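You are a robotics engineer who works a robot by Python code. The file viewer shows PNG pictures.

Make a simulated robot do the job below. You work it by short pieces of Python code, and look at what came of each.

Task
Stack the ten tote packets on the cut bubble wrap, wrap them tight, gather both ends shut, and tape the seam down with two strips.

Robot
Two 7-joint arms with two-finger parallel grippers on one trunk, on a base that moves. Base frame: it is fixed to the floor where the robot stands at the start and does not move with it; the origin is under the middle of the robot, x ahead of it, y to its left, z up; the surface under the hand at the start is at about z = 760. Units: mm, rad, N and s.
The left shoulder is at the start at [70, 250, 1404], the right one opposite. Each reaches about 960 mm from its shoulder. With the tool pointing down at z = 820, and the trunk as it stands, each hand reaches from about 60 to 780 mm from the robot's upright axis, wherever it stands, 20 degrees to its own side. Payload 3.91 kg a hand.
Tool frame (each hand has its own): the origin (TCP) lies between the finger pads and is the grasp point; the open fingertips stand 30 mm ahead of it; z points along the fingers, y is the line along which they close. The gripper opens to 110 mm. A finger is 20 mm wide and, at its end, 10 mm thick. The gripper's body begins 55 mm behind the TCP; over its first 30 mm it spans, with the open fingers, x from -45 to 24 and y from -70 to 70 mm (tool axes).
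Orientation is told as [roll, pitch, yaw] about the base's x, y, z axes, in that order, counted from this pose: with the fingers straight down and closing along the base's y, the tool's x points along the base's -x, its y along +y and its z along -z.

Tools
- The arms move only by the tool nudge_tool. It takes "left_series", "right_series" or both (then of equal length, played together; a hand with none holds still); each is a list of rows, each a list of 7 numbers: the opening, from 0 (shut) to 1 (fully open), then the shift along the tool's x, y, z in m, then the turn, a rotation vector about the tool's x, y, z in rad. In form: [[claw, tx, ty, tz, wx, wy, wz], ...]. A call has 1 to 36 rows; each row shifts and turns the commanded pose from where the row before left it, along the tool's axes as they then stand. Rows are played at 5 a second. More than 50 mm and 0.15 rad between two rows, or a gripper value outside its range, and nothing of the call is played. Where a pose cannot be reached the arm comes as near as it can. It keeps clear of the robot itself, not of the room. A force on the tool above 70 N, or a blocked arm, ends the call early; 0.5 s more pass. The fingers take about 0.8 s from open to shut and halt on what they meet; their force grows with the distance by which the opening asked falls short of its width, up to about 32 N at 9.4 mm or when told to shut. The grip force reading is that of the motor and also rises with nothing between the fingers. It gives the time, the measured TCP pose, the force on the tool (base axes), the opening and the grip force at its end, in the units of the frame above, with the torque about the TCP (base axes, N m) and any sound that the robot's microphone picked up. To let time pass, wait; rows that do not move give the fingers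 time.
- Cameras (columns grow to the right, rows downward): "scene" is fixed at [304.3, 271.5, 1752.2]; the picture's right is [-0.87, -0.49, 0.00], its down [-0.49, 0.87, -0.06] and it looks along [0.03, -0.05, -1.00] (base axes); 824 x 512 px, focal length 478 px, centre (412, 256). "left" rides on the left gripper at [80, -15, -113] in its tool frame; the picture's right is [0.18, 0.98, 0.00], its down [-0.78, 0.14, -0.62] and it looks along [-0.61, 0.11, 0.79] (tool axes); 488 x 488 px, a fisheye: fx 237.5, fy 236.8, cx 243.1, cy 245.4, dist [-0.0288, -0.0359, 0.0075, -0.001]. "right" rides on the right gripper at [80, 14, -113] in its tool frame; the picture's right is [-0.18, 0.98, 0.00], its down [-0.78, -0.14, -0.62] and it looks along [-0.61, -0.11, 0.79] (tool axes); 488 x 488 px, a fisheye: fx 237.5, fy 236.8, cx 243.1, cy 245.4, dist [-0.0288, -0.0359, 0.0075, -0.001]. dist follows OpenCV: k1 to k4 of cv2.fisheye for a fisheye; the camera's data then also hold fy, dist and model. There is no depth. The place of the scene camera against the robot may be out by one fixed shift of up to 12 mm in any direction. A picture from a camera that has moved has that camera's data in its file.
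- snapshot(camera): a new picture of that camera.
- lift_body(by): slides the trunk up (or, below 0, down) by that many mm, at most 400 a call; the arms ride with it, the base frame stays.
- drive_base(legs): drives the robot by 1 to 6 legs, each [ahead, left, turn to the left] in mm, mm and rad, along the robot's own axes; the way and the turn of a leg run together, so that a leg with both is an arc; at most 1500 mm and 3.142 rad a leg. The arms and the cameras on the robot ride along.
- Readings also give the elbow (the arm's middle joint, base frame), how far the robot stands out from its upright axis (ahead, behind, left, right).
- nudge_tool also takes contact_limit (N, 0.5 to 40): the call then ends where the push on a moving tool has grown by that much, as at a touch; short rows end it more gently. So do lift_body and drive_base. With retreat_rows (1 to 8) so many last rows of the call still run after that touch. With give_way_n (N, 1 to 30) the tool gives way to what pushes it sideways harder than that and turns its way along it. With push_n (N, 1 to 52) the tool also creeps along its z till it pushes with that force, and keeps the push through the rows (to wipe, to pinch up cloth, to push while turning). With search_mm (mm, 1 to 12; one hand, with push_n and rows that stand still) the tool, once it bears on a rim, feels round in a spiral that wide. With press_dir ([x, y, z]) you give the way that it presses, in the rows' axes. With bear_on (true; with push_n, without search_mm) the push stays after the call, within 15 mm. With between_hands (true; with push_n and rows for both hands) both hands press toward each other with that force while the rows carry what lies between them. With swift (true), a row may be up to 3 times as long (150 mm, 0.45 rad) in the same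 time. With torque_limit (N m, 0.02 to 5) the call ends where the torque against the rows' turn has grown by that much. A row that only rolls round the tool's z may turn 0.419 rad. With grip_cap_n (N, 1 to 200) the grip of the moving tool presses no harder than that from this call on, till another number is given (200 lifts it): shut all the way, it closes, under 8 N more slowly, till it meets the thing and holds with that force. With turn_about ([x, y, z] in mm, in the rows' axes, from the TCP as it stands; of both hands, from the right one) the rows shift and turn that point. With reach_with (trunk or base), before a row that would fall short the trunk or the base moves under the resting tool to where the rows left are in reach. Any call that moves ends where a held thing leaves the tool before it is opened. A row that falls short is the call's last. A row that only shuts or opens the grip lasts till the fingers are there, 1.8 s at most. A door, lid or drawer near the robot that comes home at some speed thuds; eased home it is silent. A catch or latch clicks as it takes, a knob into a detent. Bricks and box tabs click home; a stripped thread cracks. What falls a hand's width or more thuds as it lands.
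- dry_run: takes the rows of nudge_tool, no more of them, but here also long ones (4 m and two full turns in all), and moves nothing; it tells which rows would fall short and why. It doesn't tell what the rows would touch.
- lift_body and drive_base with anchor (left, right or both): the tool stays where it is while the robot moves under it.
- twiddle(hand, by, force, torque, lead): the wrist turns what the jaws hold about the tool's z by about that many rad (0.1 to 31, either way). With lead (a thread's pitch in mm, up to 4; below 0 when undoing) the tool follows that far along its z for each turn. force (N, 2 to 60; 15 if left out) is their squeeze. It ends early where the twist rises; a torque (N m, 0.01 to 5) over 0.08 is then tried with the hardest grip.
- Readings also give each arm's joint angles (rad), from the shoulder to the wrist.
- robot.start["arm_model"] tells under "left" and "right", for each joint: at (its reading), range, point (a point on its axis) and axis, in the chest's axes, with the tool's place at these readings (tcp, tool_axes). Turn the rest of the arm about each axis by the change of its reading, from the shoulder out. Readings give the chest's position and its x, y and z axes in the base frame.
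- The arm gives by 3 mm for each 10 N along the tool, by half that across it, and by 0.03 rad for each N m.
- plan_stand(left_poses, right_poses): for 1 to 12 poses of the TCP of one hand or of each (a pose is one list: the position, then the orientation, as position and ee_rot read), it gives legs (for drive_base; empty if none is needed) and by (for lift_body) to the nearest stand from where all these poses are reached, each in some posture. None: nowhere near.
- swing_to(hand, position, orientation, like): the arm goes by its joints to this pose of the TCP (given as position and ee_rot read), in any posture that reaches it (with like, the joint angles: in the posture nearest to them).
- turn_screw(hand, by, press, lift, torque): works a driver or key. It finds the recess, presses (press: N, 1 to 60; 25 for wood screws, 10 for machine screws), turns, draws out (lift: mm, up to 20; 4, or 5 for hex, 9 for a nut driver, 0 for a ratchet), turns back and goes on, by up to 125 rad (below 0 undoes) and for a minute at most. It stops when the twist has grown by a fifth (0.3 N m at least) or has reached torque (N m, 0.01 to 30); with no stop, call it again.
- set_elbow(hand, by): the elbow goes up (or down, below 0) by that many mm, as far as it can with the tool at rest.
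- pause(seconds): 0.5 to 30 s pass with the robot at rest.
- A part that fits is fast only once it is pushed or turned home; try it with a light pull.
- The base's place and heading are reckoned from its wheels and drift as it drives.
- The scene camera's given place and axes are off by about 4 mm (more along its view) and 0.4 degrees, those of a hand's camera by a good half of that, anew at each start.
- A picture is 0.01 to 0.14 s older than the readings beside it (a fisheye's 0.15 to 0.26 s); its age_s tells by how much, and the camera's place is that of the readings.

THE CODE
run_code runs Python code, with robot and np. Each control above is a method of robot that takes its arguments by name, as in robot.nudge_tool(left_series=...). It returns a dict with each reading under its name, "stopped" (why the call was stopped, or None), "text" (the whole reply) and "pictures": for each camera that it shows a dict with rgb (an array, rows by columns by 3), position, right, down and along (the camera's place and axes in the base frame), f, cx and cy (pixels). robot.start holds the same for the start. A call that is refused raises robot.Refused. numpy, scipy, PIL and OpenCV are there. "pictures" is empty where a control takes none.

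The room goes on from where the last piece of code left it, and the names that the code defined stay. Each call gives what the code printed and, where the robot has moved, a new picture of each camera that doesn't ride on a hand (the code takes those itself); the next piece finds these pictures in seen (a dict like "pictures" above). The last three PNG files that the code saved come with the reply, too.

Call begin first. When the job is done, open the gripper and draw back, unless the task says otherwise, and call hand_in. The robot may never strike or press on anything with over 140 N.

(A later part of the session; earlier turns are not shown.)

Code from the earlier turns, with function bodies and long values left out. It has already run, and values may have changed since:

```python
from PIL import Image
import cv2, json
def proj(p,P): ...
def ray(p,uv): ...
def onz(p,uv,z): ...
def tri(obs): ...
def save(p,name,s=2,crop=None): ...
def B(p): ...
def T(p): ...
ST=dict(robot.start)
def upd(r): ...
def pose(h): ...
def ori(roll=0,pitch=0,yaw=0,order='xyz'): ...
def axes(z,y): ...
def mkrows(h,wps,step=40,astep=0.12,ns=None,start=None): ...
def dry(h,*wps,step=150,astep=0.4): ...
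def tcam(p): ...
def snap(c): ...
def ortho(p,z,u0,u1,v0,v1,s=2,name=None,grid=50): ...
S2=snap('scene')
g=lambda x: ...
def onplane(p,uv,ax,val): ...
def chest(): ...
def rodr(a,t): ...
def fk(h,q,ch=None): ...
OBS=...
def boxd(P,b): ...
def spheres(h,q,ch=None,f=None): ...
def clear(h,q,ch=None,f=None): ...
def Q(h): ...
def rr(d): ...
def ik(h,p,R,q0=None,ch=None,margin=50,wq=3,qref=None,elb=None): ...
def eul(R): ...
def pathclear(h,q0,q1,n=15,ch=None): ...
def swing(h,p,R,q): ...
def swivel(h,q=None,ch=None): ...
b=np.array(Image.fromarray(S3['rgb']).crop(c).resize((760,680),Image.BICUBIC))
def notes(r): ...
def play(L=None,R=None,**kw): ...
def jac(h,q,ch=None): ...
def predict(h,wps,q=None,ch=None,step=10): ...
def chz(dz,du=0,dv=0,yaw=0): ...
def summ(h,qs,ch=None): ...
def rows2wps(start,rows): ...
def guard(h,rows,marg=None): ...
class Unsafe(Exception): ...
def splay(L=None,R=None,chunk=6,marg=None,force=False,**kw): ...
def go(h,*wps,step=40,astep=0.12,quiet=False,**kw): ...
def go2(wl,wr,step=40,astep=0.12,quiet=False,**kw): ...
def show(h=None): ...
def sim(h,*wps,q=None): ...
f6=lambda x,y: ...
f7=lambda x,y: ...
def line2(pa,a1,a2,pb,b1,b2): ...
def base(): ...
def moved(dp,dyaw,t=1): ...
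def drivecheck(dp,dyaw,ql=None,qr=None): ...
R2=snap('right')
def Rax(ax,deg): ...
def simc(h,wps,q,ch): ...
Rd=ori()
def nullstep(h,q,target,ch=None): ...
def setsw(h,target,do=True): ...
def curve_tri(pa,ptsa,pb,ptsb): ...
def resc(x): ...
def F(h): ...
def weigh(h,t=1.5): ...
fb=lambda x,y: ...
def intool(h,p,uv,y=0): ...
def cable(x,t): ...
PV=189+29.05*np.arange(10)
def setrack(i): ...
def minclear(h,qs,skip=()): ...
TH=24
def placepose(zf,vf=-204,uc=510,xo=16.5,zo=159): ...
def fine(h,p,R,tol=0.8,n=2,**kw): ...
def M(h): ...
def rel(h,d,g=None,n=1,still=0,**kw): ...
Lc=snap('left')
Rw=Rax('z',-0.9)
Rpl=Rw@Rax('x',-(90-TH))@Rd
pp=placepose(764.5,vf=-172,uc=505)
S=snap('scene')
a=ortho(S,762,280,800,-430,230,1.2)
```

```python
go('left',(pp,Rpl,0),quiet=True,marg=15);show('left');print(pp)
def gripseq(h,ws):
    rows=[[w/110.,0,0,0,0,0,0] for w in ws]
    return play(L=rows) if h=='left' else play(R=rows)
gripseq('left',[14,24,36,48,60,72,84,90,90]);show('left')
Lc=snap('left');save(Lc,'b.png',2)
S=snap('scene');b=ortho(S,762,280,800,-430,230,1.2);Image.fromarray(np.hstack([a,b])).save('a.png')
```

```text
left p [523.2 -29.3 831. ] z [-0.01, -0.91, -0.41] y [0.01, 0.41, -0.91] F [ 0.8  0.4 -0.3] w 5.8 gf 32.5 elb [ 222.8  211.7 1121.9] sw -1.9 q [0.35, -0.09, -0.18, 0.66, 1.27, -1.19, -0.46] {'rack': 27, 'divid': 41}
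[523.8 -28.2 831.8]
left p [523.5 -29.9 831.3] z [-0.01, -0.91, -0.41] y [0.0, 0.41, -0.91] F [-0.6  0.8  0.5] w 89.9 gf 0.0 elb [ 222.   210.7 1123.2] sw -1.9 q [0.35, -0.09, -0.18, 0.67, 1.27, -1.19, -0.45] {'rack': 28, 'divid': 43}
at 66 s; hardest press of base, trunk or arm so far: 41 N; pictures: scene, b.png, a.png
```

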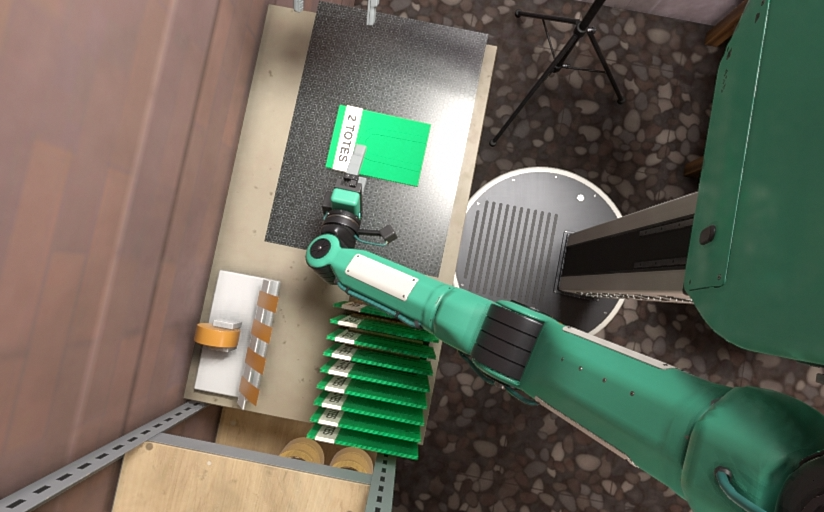

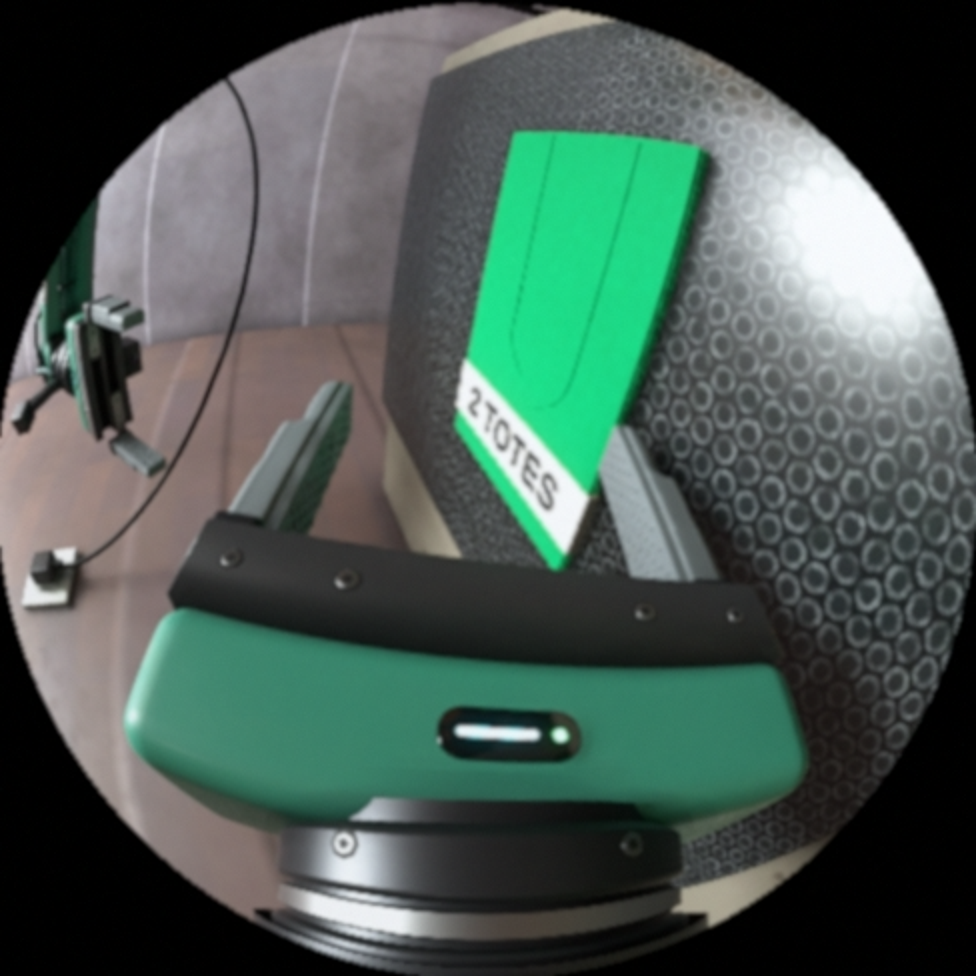

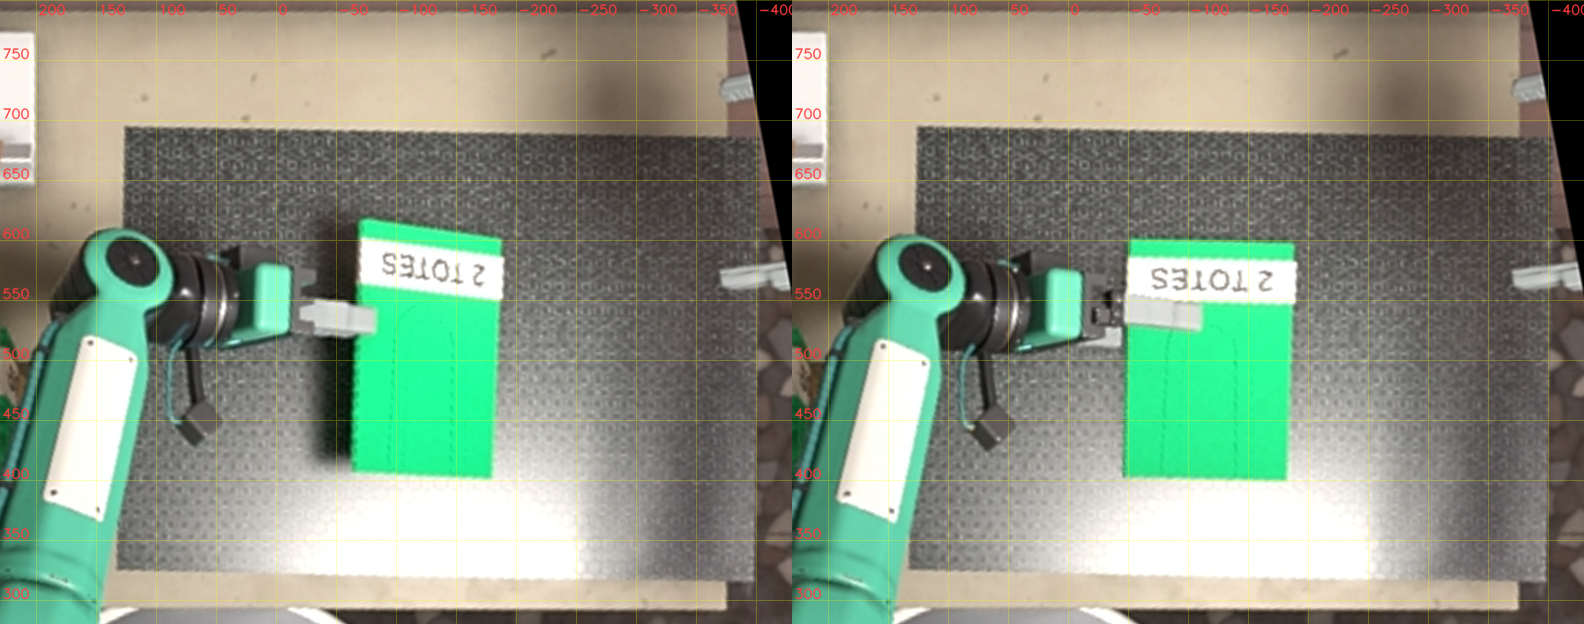

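```python
def pkmask(im):
    im=im.astype(int);r,g_,b=im[...,0],im[...,1],im[...,2]
    return (g_-r>45)&(g_>70)
def outline(p,z,box=(370,640,-230,10)):
    s=3;im=ortho(p,z,*box,s,grid=0);m=pkmask(im).astype(np.uint8)
    m=cv2.morphologyEx(m,cv2.MORPH_OPEN,np.ones((5,5),np.uint8))
    ys,xs=np.nonzero(m);P=np.stack([box[1]-ys/s,box[3]-xs/s],1).astype(np.float32)
    (cu,cv),(a,b),ang=cv2.minAreaRect(P)
    if a<b: a,b=b,a;ang+=90
    ang=(ang+90)%180-90
    return np.round([cu,cv,a,b,ang],1),im
for p,n in((Lc,'L'),(snap('right'),'R'),(S,'S')): print(n,outline(p,769)[0])
p,R=pose('left')
go('left',(p+[0,6,10],R,90),(p+[0,10,70],R,60),((490,60,985),Rd,24),marg=15,quiet=True)
for p,n in((snap('right'),'R'),(snap('scene'),'S')): print(n,outline(p,769)[0])
def pick(i,u=428,zg=926.5,sw=None):
    OBS['rack']=([311,PV[i]-4,700],[507,470,906])
    go('left',((u,PV[i],965),Rd,24),quiet=True)
    if sw is not None and swivel('left')>sw+6: setsw('left',sw)
    fine('left',np.array([u,PV[i],950]),Rd)
    go('left',((u,PV[i],zg),Rd,24),step=20,contact_limit=6,quiet=True);fine('left',np.array([u,PV[i],zg]),Rd,tol=1.2,n=1)
    gripseq('left',[0,0,0]);g=pose('left');show('left')
    if not 4.5<ST['left_width']<7.5: raise Unsafe('grip')
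    go('left',(g[0]+[0,0,72],g[1],0),step=25,quiet=True)
    OBS['rack']=([311,PV[i+1]+4,700],[507,470,906]) if i<9 else OBS['divid']
    return g
G=pick(1)
```

```text
L [521.8 -86.9 233.5 198.2  -1.1]
R [ 503.6 -112.6  200.6  141.4   -1.2]
S [500.5 -86.6 199.9 196.7  -1.3]
R [ 503.9 -113.   200.3  141.    -1.1]
S [519.2 -86.2 237.4 198.2  -1.4]
left p [427.3 217.7 927.8] z [0.0, 0.0, -1.0] y [-0.0, 1.0, 0.0] F [1.  0.2 0.3] w 6.0 gf 31.7 elb [ 103.6  400.9 1120.1] sw 33.1 q [0.05, 0.42, -0.5, 1.79, 0.39, -1.62, 0.55] {}
at 77 s; hardest press of base, trunk or arm so far: 41 N; pictures: scene
```

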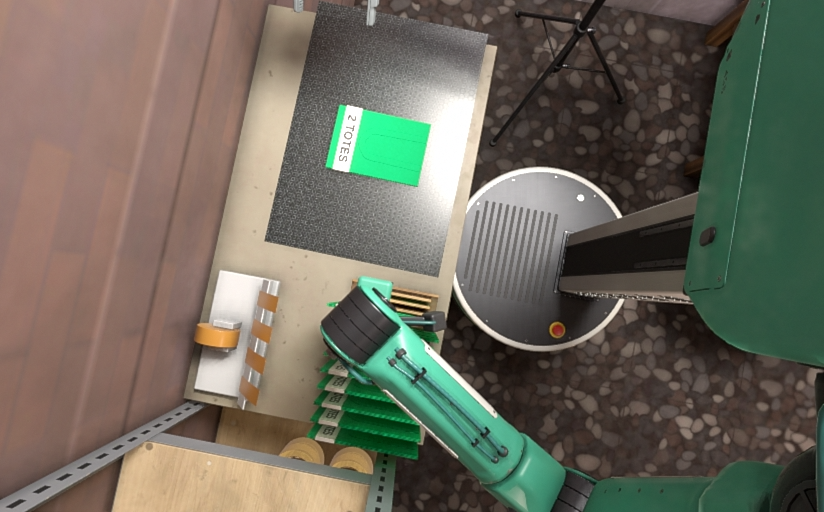

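```python
def place(i,G,vf=-173,uc=505,zf=None,op=90):
    zf=763.5+6*i if zf is None else zf
    pp=placepose(zf,vf=vf,uc=uc,xo=16.5+G[0][0]-428.1,zo=159+G[0][2]-927.7)
    p=pose('left')[0]
    w=[((470,100,max(1000,p[2])),Rd,0),((pp[0],30,990+3*i),Rax('x',-15)@Rd,0),(pp+[0,0,60],Rpl,0),(pp+[0,0,9],Rpl,0)]
    go('left',*w,step=35,quiet=True,marg=15);fine('left',pp+[0,0,6],Rpl,marg=15)
    go('left',(pp,Rpl,0),quiet=True,marg=15);print('err',pose('left')[0]-pp,M('left'))
    gripseq('left',[14,24,36,48,60,72,84,op,op])
    Lc=snap('left');p,R=pose('left')
    go('left',(p+[0,6,10],R,op),(p+[0,10,70],R,60),((490,60,985+3*i),Rd,24),marg=15,quiet=True)
    Rr=snap('right');o,im=outline(Rr,769.5+6*i);print(i,'R',o)
    return Lc,Rr
Lc,Rr=place(1,G);save(Lc,'a.png',2);save(Rr,'b.png',4,(120,120,320,280))
```

```text
err [-0.3 -1.4 -0.6] [-53.8  -3.  -60. ]
1 R [ 504.3 -114.2  200.9  150.3   -0.9]
at 90 s; hardest press of base, trunk or arm so far: 41 N; pictures: scene, a.png, b.png
```

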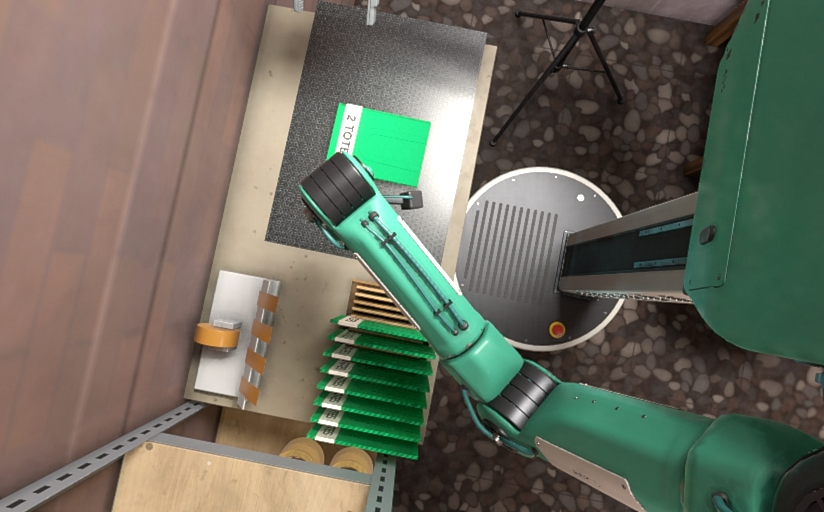

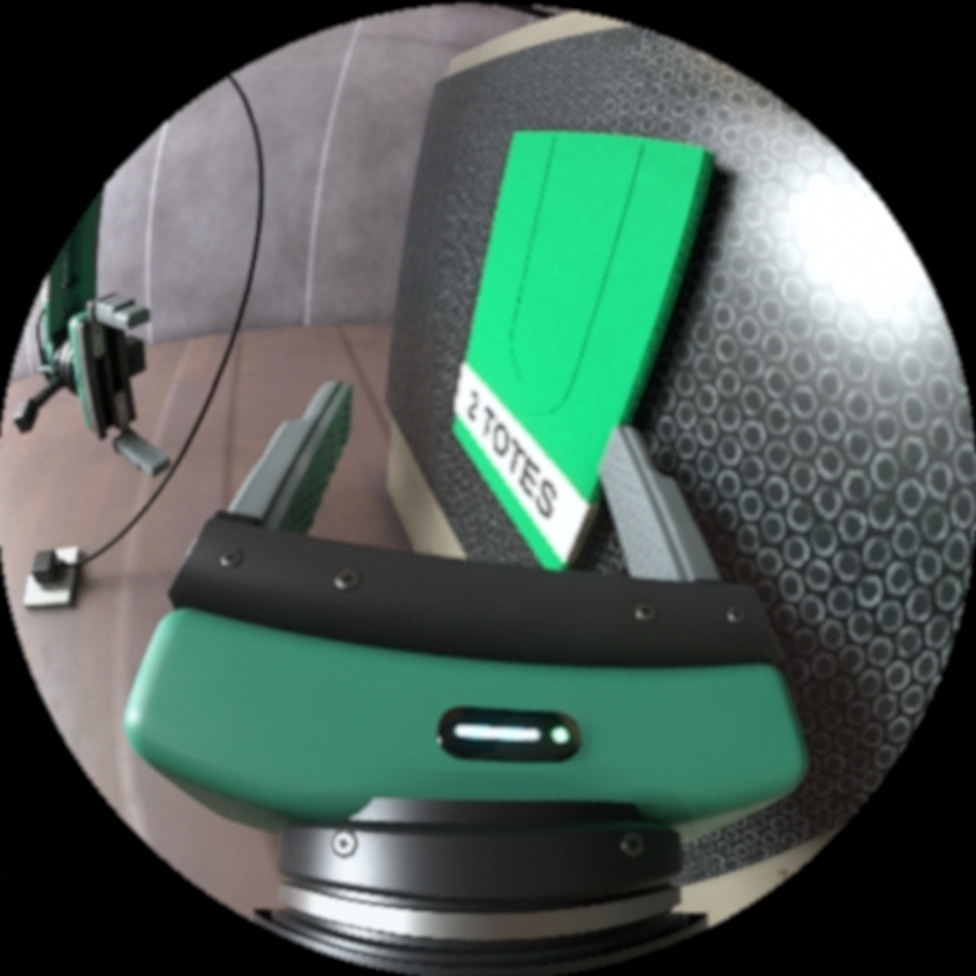

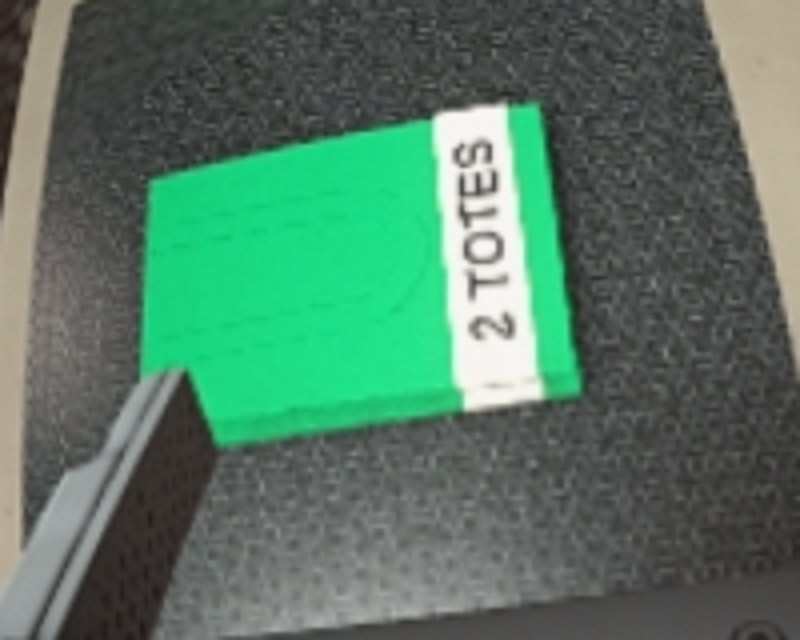

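```python
ims=[]
for i in (2,3):
    G=pick(i,sw=32)
    Lc,Rr=place(i,G,vf=-175,zf=764+6*i)
    ims.append(np.array(Image.fromarray(Rr['rgb']).crop((120,110,320,270)).resize((800,640),Image.BICUBIC)))
Image.fromarray(np.hstack(ims)).save('b.png');save(Lc,'a.png',2)
```

```text
left p [427.5 246.  927.6] z [-0.0, -0.0, -1.0] y [0.0, 1.0, -0.0] F [0.  0.4 0.2] w 5.9 gf 32.1 elb [  97.1  424.4 1126.5] sw 37.2 q [0.03, 0.47, -0.47, 1.8, 0.43, -1.59, 0.52] {}
err [-0.1 -0.5 -1.9] [-91.7   9.8  30. ]
2 R [ 505.5 -114.7  201.4  156.    -1. ]
left swivel 31.6 dz -21.6
left p [426.8 276.8 926.3] z [-0.0, 0.0, -1.0] y [-0.0, 1.0, 0.0] F [ 1.1 -0.4  0.2] w 6.0 gf 31.8 elb [  78.   404.5 1116.2] sw 31.7 q [-0.04, 0.4, -0.31, 1.79, 0.37, -1.62, 0.37] {}
err [1.  1.2 1.9] [ 44.2 -25.4  30. ]
3 R [ 504.3 -116.9  203.   154.7   -1.4]
at 137 s; hardest press of base, trunk or arm so far: 41 N; pictures: scene, b.png, a.png
```

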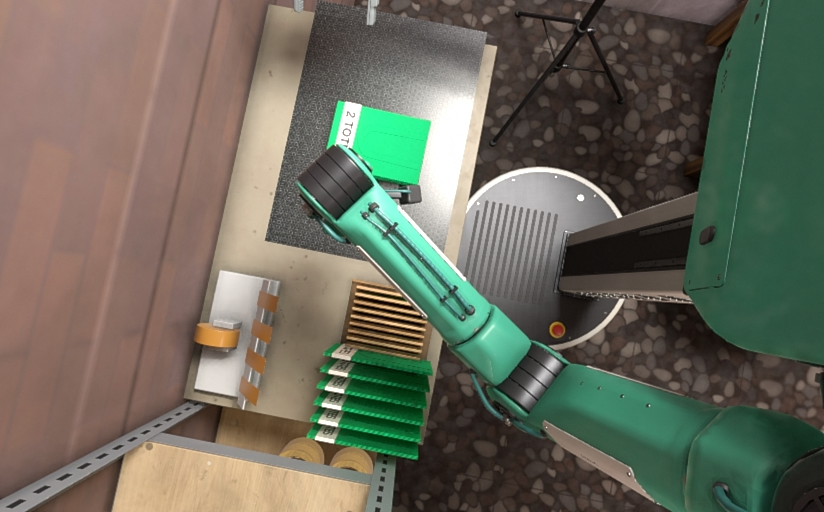

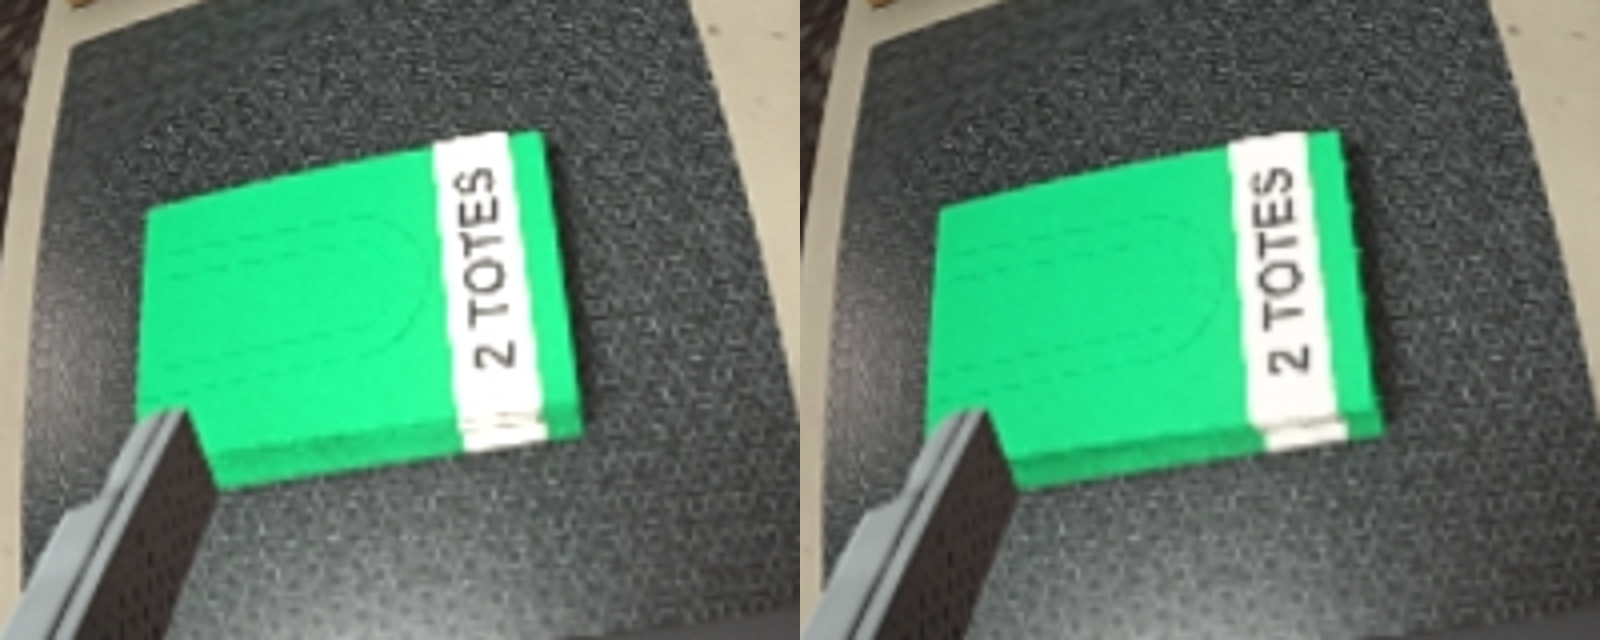

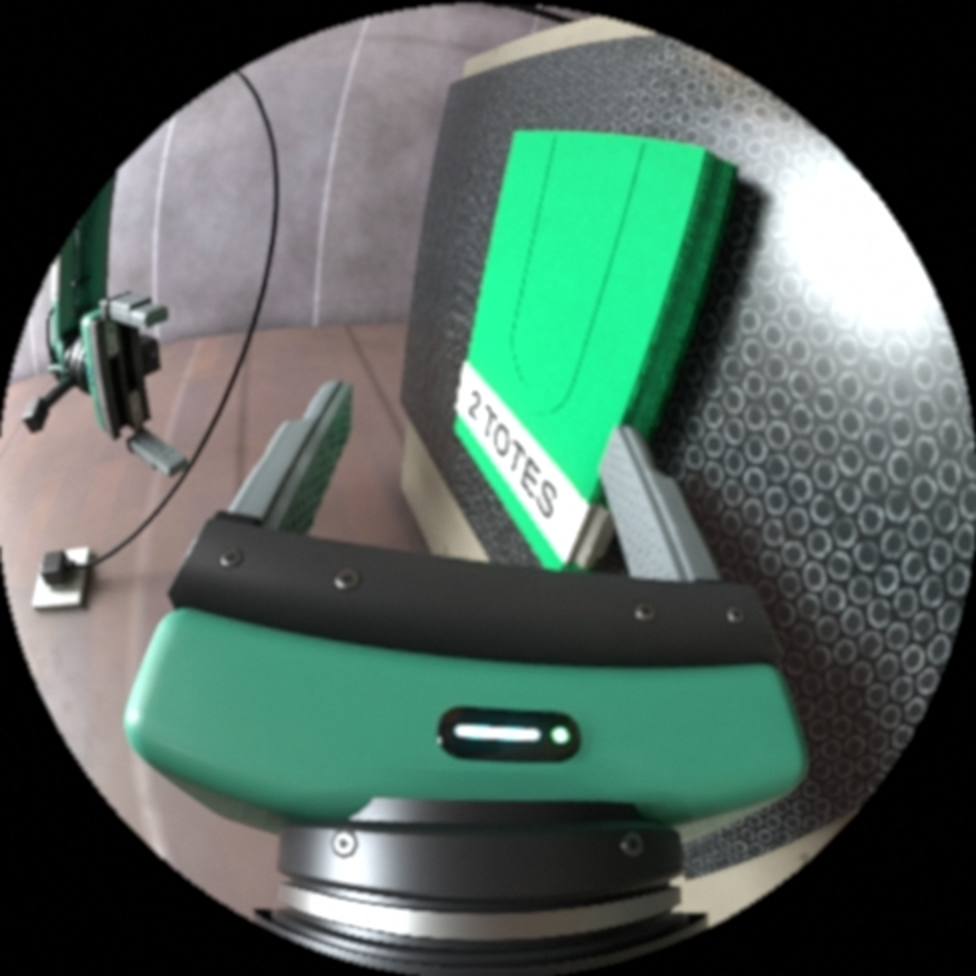

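```python
ims=[]
for i in (4,5,6):
    go('left',((440,230,985),Rd,24),quiet=True)
    if swivel('left')>24: setsw('left',17)
    G=pick(i,sw=25)
    Lc,Rr=place(i,G,vf=-175,zf=764+6*i)
    ims.append(np.array(Image.fromarray(Rr['rgb']).crop((120,100,320,260)).resize((600,480),Image.BICUBIC)))
Image.fromarray(np.hstack(ims)).save('b.png');save(Lc,'a.png',2)
```

```text
left swivel 20.3 dz -15.5
left p [430.6 304.9 927.9] z [0.0, 0.0, -1.0] y [0.0, 1.0, 0.0] F [-0.5  0.3 -0.1] w 6.3 gf 32.1 elb [  66.9  389.1 1111.2] sw 29.0 q [-0.06, 0.36, -0.19, 1.78, 0.34, -1.64, 0.25] {}
err [-0.9  0.5 -0. ] [-164.4   13.1    0. ]
4 R [ 504.4 -117.5  203.1  160.3   -1.2]
left swivel 25.8 dz -13.7
left p [428.6 334.6 928.2] z [-0.0, -0.0, -1.0] y [-0.0, 1.0, -0.0] F [ 1.2  0.9 -0.4] w 5.8 gf 32.1 elb [  56.7  378.1 1106.2] sw 25.9 q [-0.08, 0.32, -0.06, 1.77, 0.31, -1.66, 0.12] {'post1': 74, 'board': 79}
err [0.6 0.1 1.4] [-129.4   85.8   10. ]
5 R [ 504.8 -117.6  204.6  163.6   -1.3]
left swivel 26.5 dz -15.8
left p [430.9 362.3 927.2] z [-0.0, 0.0, -1.0] y [-0.0, 1.0, 0.0] F [ 0.3 -0.1  0.5] w 6.2 gf 32.2 elb [  54.7  376.4 1111.2] sw 26.6 q [-0.09, 0.32, -0.0, 1.74, 0.32, -1.65, 0.06] {'post1': 51, 'board': 57}
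err [-0.3  1.1  0.7] [-189.6   32.2  -10. ]
6 R [ 504.6 -117.1  204.7  167.5   -1.2]
at 206 s; hardest press of base, trunk or arm so far: 41 N; pictures: scene, b.png, a.png
```

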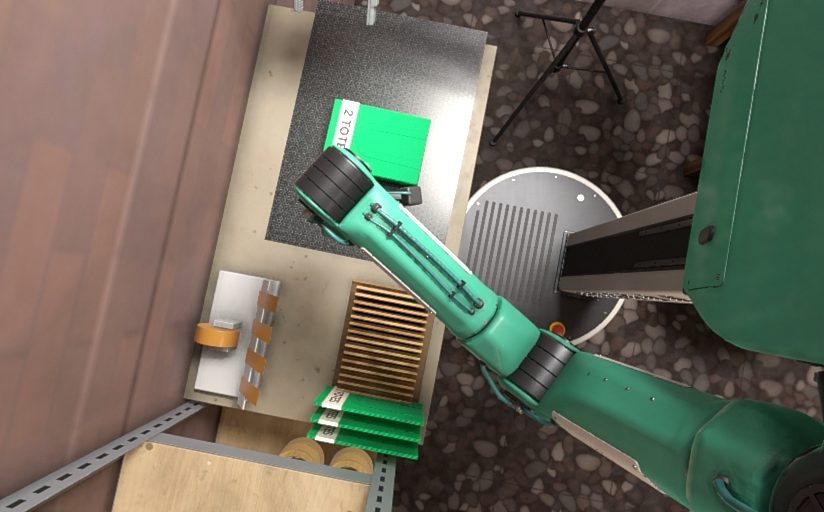

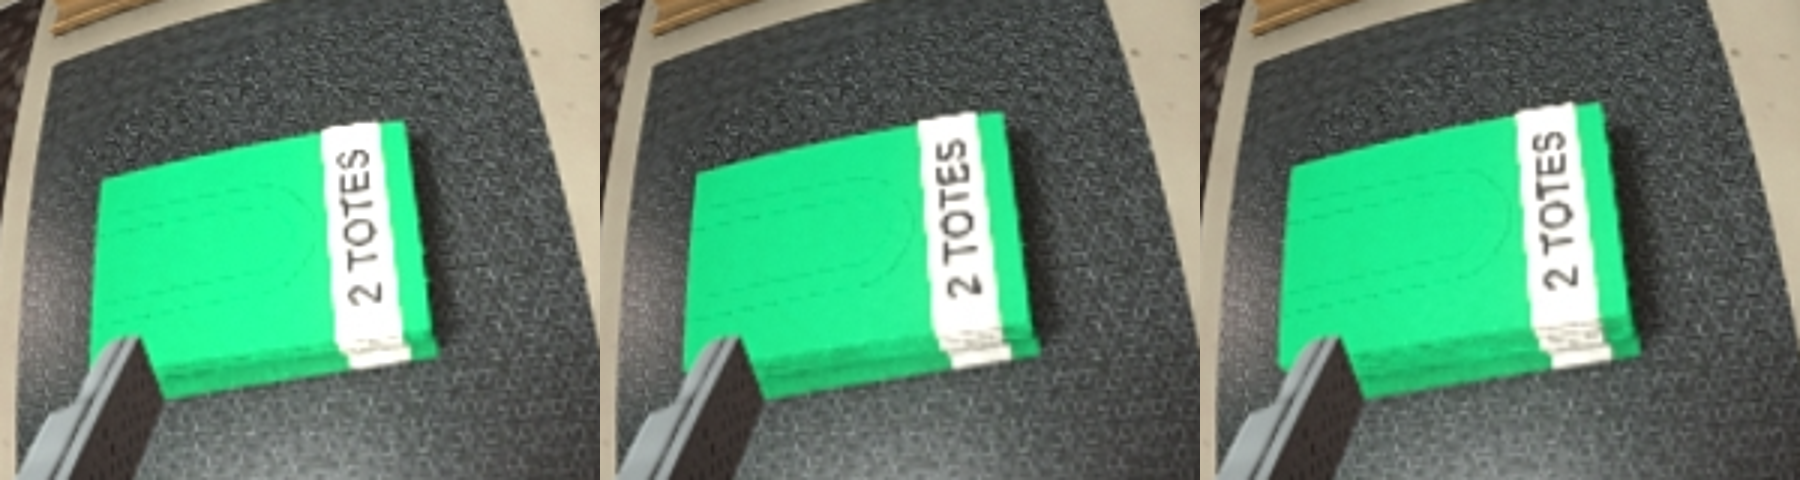

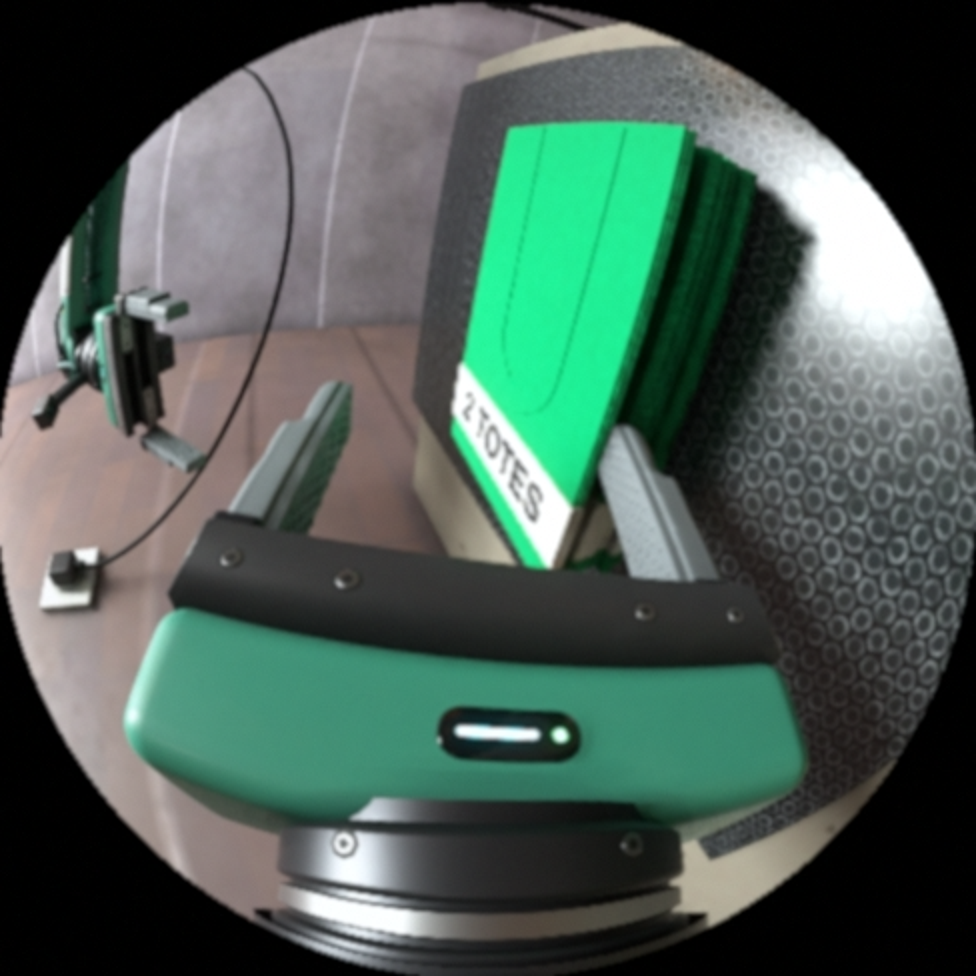

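```python
go('left',((440,230,985),Rd,24),quiet=True)
if swivel('left')>22: setsw('left',12)
go('left',((440,340,975),Rd,24))
L9=snap('left');S=snap('scene')
def overlay(p,segs,name=None,s=2,crop=None,gam=False):
    im=cv2.resize(g(p['rgb']) if gam else p['rgb'],None,fx=s,fy=s,interpolation=cv2.INTER_CUBIC)
    for a,b in segs:
        uv=(proj(p,np.linspace(np.array(a,float),np.array(b,float),30))+0.5)*s-0.5
        ok=np.abs(uv).max(1)<3000
        if ok.sum()>1: cv2.polylines(im,[np.round(uv[ok]*16).astype(np.int32)],False,(255,0,0),1,cv2.LINE_AA,4)
    if crop: im=im[crop[1]*s:crop[3]*s,crop[0]*s:crop[2]*s]
    if name: Image.fromarray(im).save(name)
    return im
segs=[((350,478,700),(350,478,1300)),((400,478,700),(400,478,1300)),((350,478,960),(810,478,960)),((350,478,915),(810,478,915))]
overlay(L9,segs,'a.png',2);overlay(R2,segs,'b.png',4,(180,0,440,180));overlay(seen['scene'] if False else S2,segs,'c.png',4,(260,380,480,512));
```

```text
left p [441.  340.  975.1] z [-0.01, -0.0, -1.0] y [0.0, 1.0, -0.0] F [-0.8  0.8  0.3] w 24.2 gf 0.0 elb [  76.3  418.  1122.4] sw 33.1 q [-0.03, 0.44, -0.13, 1.85, 0.44, -1.74, 0.24] {'post1': 63}
at 209 s; hardest press of base, trunk or arm so far: 41 N; pictures: scene, a.png, b.png, c.png
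```

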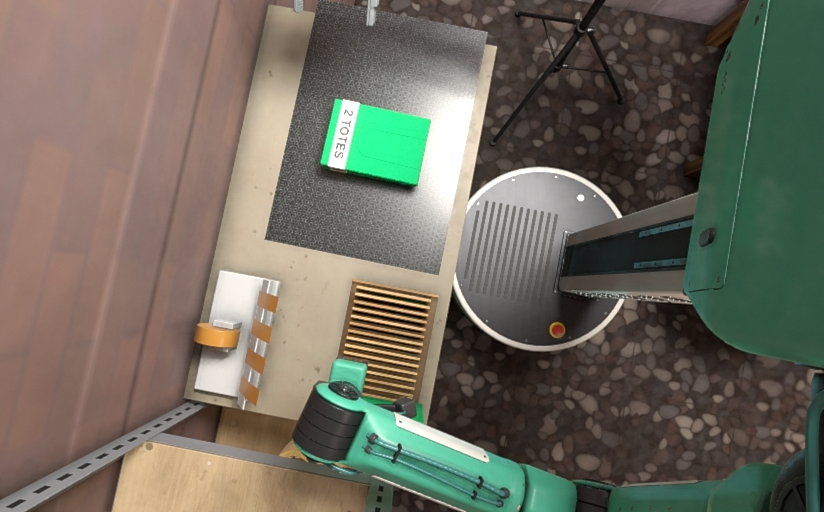

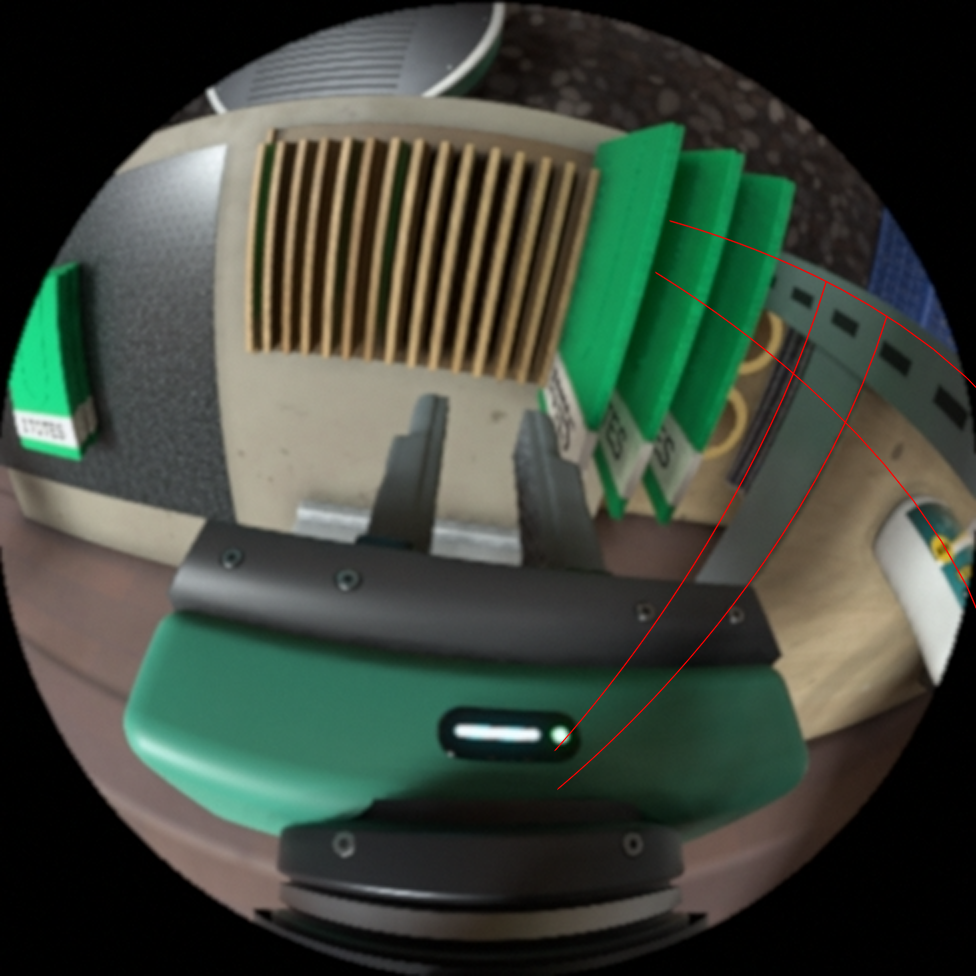

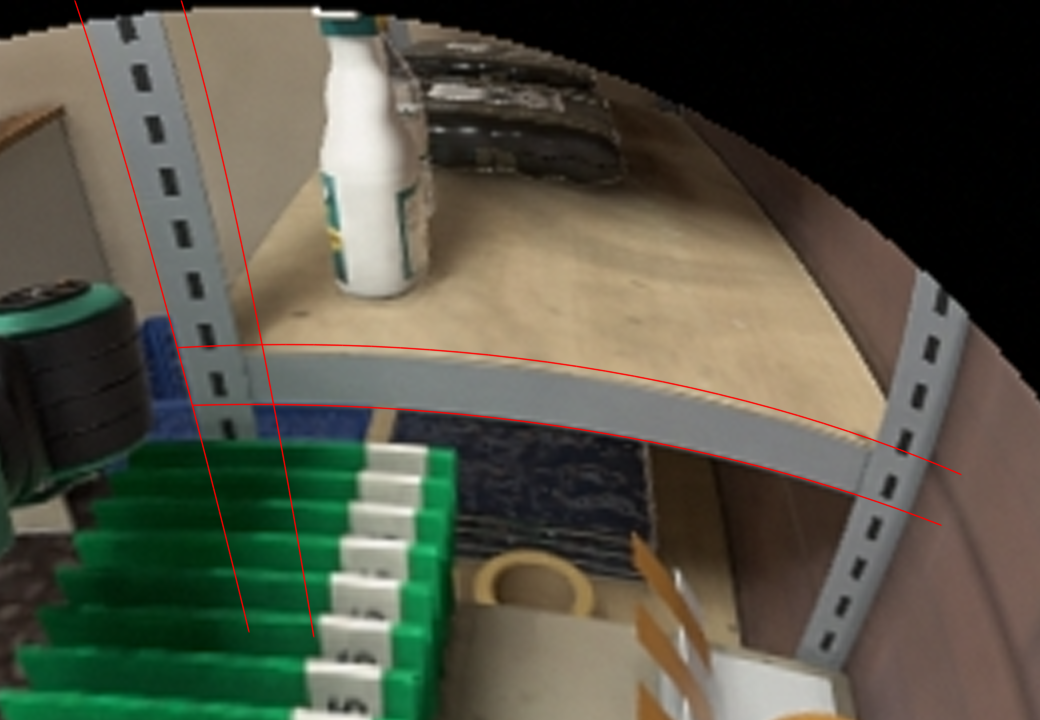

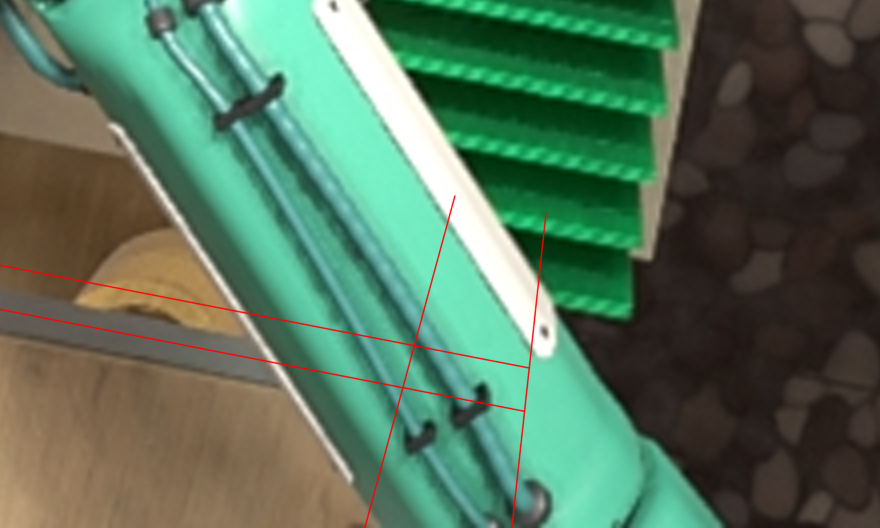

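```python
OBS['post1']=([346,485,0],[387,530,2000]);OBS['board']=([346,485,915],[810,1300,957]);OBS['bottle']=([390,560,950],[490,700,1200])
go('left',((470,350,975),Rd,24),quiet=True)
setsw('left',3);show('left')
for i,u in((7,450),(8,470),(9,480)):
    sim('left',((u,PV[i],965),Rd),((u,PV[i],927),Rd),((u,PV[i],998),Rd))
```

```text
left swivel 8.4 dz -35.7
left p [468.5 349.1 975.5] z [0.0, -0.0, -1.0] y [-0.0, 1.0, -0.0] F [0.2 1.1 0.5] w 24.2 gf 0.0 elb [ 104.3  300.5 1089.6] sw 8.4 q [0.04, 0.12, 0.15, 1.77, 0.12, -1.82, -0.13] {}
left {'post1': 49, 'board': 55, 'board2': 79, 'bottle': 92} lim [1.15, 0.52, 2.34, 0.7, 2.68, 0.14, 2.81] q [0.02, 0.18, 0.23, 1.81, 0.18, -1.87, -0.18] elb [  97.2  324.4 1097. ] 12.6
left {'post1': 28, 'board': 19, 'board2': 63, 'rack': 108, 'bottle': 63} lim [1.19, 0.52, 2.31, 0.74, 2.65, 0.15, 2.77] q [0.08, 0.22, 0.25, 1.73, 0.21, -1.86, -0.21] elb [ 118.4  341.  1102.8] 13.9
left {'post1': 3, 'board': 14, 'board2': 52, 'rack': 108, 'bottle': 34} lim [1.19, 0.52, 2.29, 0.74, 2.63, 0.17, 2.73] q [0.11, 0.26, 0.28, 1.66, 0.23, -1.84, -0.25] elb [ 130.2  357.  1108.8] 15.5
at 211 s; hardest press of base, trunk or arm so far: 41 N; pictures: scene
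```

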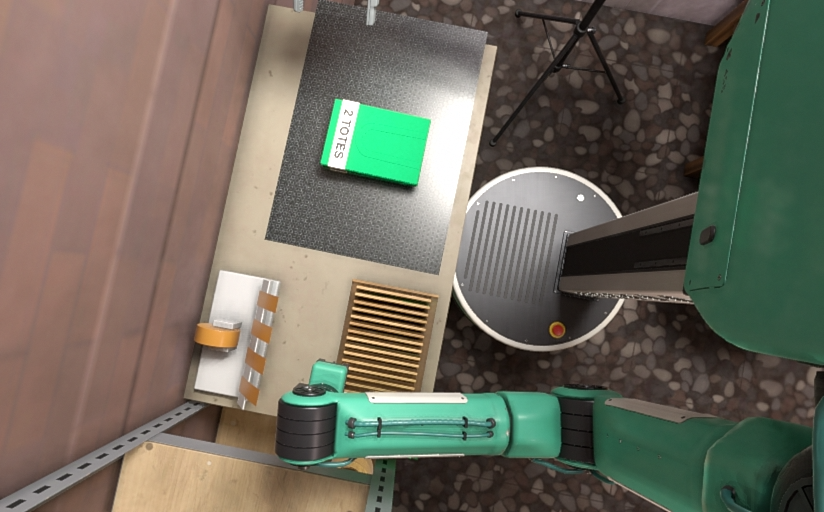

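```python
ims=[]
G=pick(7,u=450)
Lc,Rr=place(7,G,vf=-176,zf=810.5,op=94)
ims.append(np.array(Image.fromarray(Rr['rgb']).crop((120,90,320,250)).resize((600,480),Image.BICUBIC)))
go('left',((470,230,985),Rd,24),quiet=True)
if swivel('left')>15: setsw('left',5)
go('left',((470,350,975),Rd,24),quiet=True)
setsw('left',2);show('left')
sim('left',((470,PV[8],965),Rd),((470,PV[8],927),Rd))
Image.fromarray(np.hstack(ims)).save('b.png');save(Lc,'a.png',2)
```

```text
left p [450.1 391.  928. ] z [0.0, 0.0, -1.0] y [-0.0, 1.0, 0.0] F [-0.7  0.8  0.8] w 6.3 gf 32.0 elb [  83.2  318.2 1092.5] sw 13.0 q [-0.01, 0.17, 0.2, 1.67, 0.17, -1.68, -0.18] {'post1': 51, 'board': 40}
err [ 1.7  0.2 -0.2] [ 19.   25.2 -60. ]
7 R [ 504.2 -119.9  207.6  166.8   -2. ]
left swivel 11.7 dz -15.3
left swivel 9.1 dz -17.3
left p [470.4 349.8 975.6] z [-0.0, -0.0, -1.0] y [0.0, 1.0, -0.0] F [-0.7 -0.3 -0.1] w 24.1 gf 0.2 elb [ 109.8  305.5 1094.6] sw 9.1 q [0.05, 0.13, 0.14, 1.76, 0.13, -1.83, -0.12] {}
left {'post1': 29, 'board': 19, 'board2': 100, 'rack': 108, 'bottle': 63} lim [1.2, 0.53, 2.33, 0.75, 2.65, 0.18, 2.78] q [0.05, 0.21, 0.23, 1.58, 0.2, -1.67, -0.22] elb [ 109.7  336.5 1099. ] 14.9
at 239 s; hardest press of base, trunk or arm so far: 41 N; pictures: scene, b.png, a.png
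```

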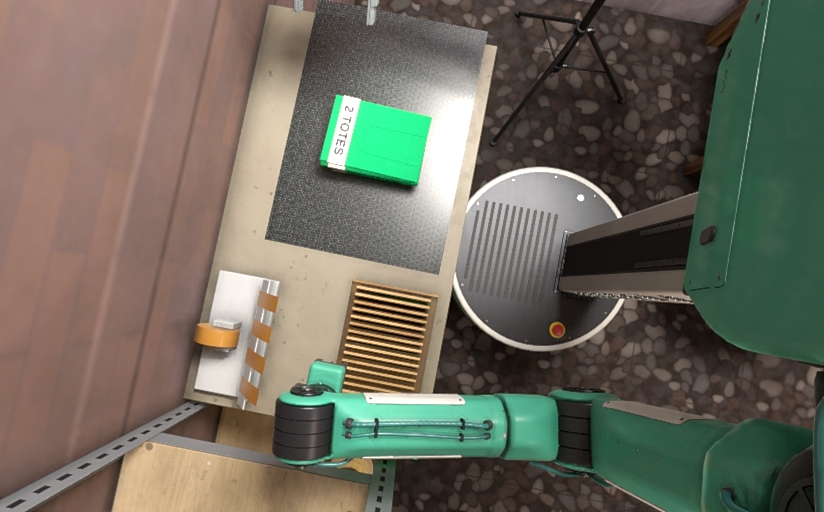

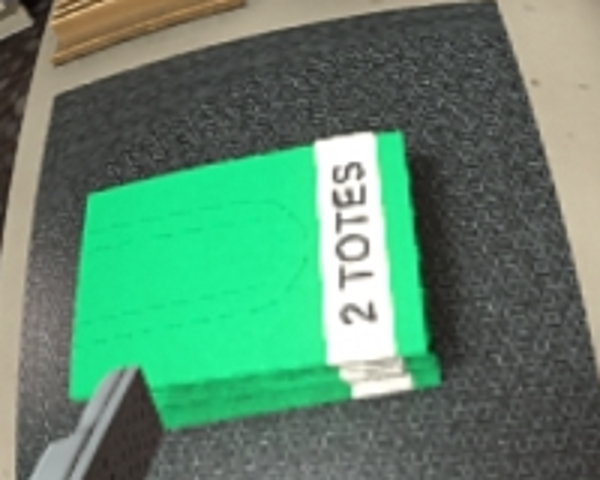

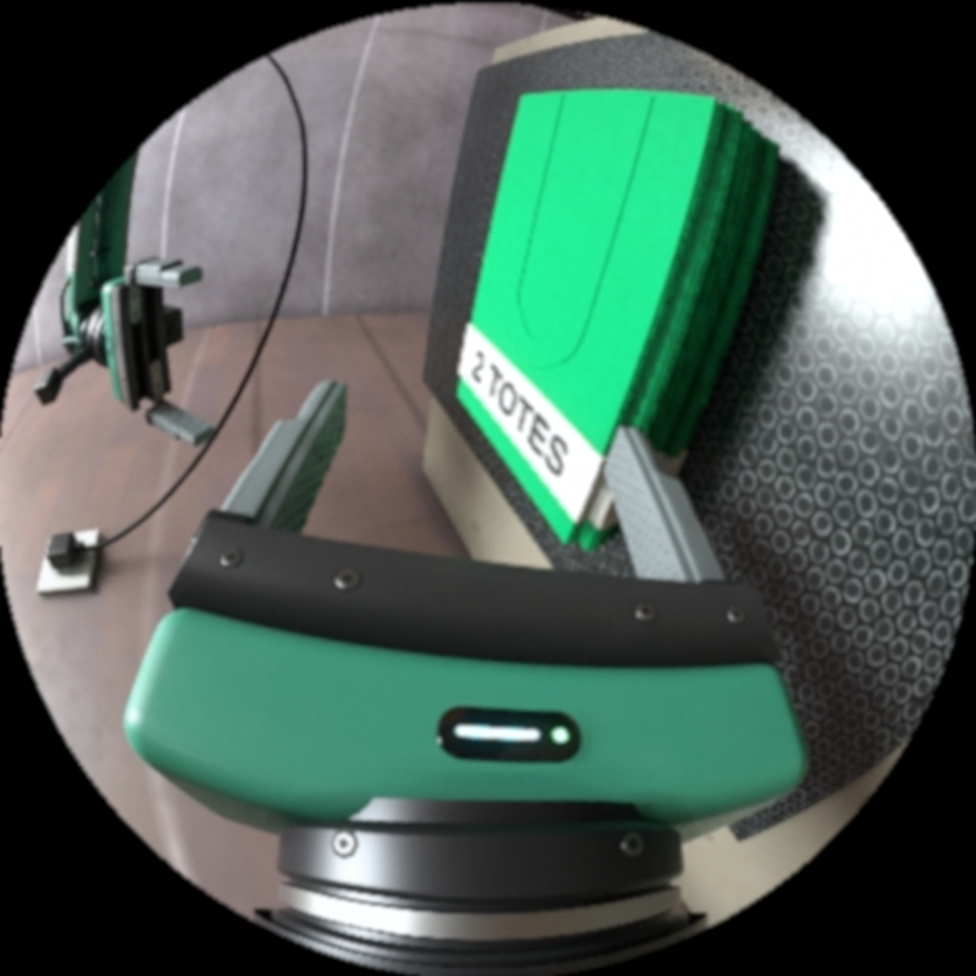

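```python
MARG=12
G=pick(8,u=470)
L9=snap('left');S=snap('scene')
Lc,Rr=place(8,G,vf=-175,zf=816.5,op=94)
MARG=25
save(Rr,'b.png',3,(120,90,320,250));save(S,'a.png',3,(230,340,560,512))
go('left',((480,230,985),Rd,24),quiet=True)
if swivel('left')>15: setsw('left',5)
go('left',((485,390,975),Rd,24),quiet=True)
for k in range(2):
    try: notes(upd(robot.set_elbow(hand='left',by=-10)))
    except robot.Refused as e: print(e)
    show('left')
sim('left',((485,PV[9],965),Rd),((485,PV[9],927),Rd))
```

```text
left p [468.8 419.6 926.8] z [-0.0, -0.0, -1.0] y [-0.0, 1.0, 0.0] F [ 0.1 -0.   1. ] w 6.5 gf 32.4 elb [ 103.7  341.3 1099.5] sw 15.3 q [0.04, 0.22, 0.22, 1.59, 0.2, -1.68, -0.21] {'post1': 30, 'board': 22, 'bottle': 64}
err [ 0.5 -0.4  1.3] [-53.7  28.6 -10. ]
8 R [ 504.1 -119.9  208.7  170.9   -2.3]
left swivel 13.2 dz -16.6
left p [486.2 393.2 976. ] z [0.01, 0.0, -1.0] y [0.01, 1.0, 0.0] F [0.9 0.1 0.4] w 24.1 gf 0.0 elb [ 115.5  382.1 1110.8] sw 23.5 q [0.07, 0.33, 0.05, 1.69, 0.33, -1.76, -0.02] {'post1': 45, 'board': 79}
left p [486.1 392.2 975.5] z [0.01, 0.0, -1.0] y [0.01, 1.0, 0.0] F [0.1 0.6 0.4] w 24.1 gf 0.0 elb [ 119.   345.7 1099.7] sw 16.0 q [0.08, 0.24, 0.14, 1.69, 0.23, -1.79, -0.12] {'post1': 52, 'board': 78}
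left {'post1': 2, 'board': 14, 'board2': 85, 'rack': 108, 'bottle': 34} lim [1.23, 0.64, 2.36, 0.82, 2.58, 0.21, 2.79] q [0.09, 0.29, 0.19, 1.5, 0.27, -1.64, -0.21] elb [ 123.5  368.9 1109. ] 20.1
at 267 s; hardest press of base, trunk or arm so far: 41 N; pictures: scene, b.png, a.png
```

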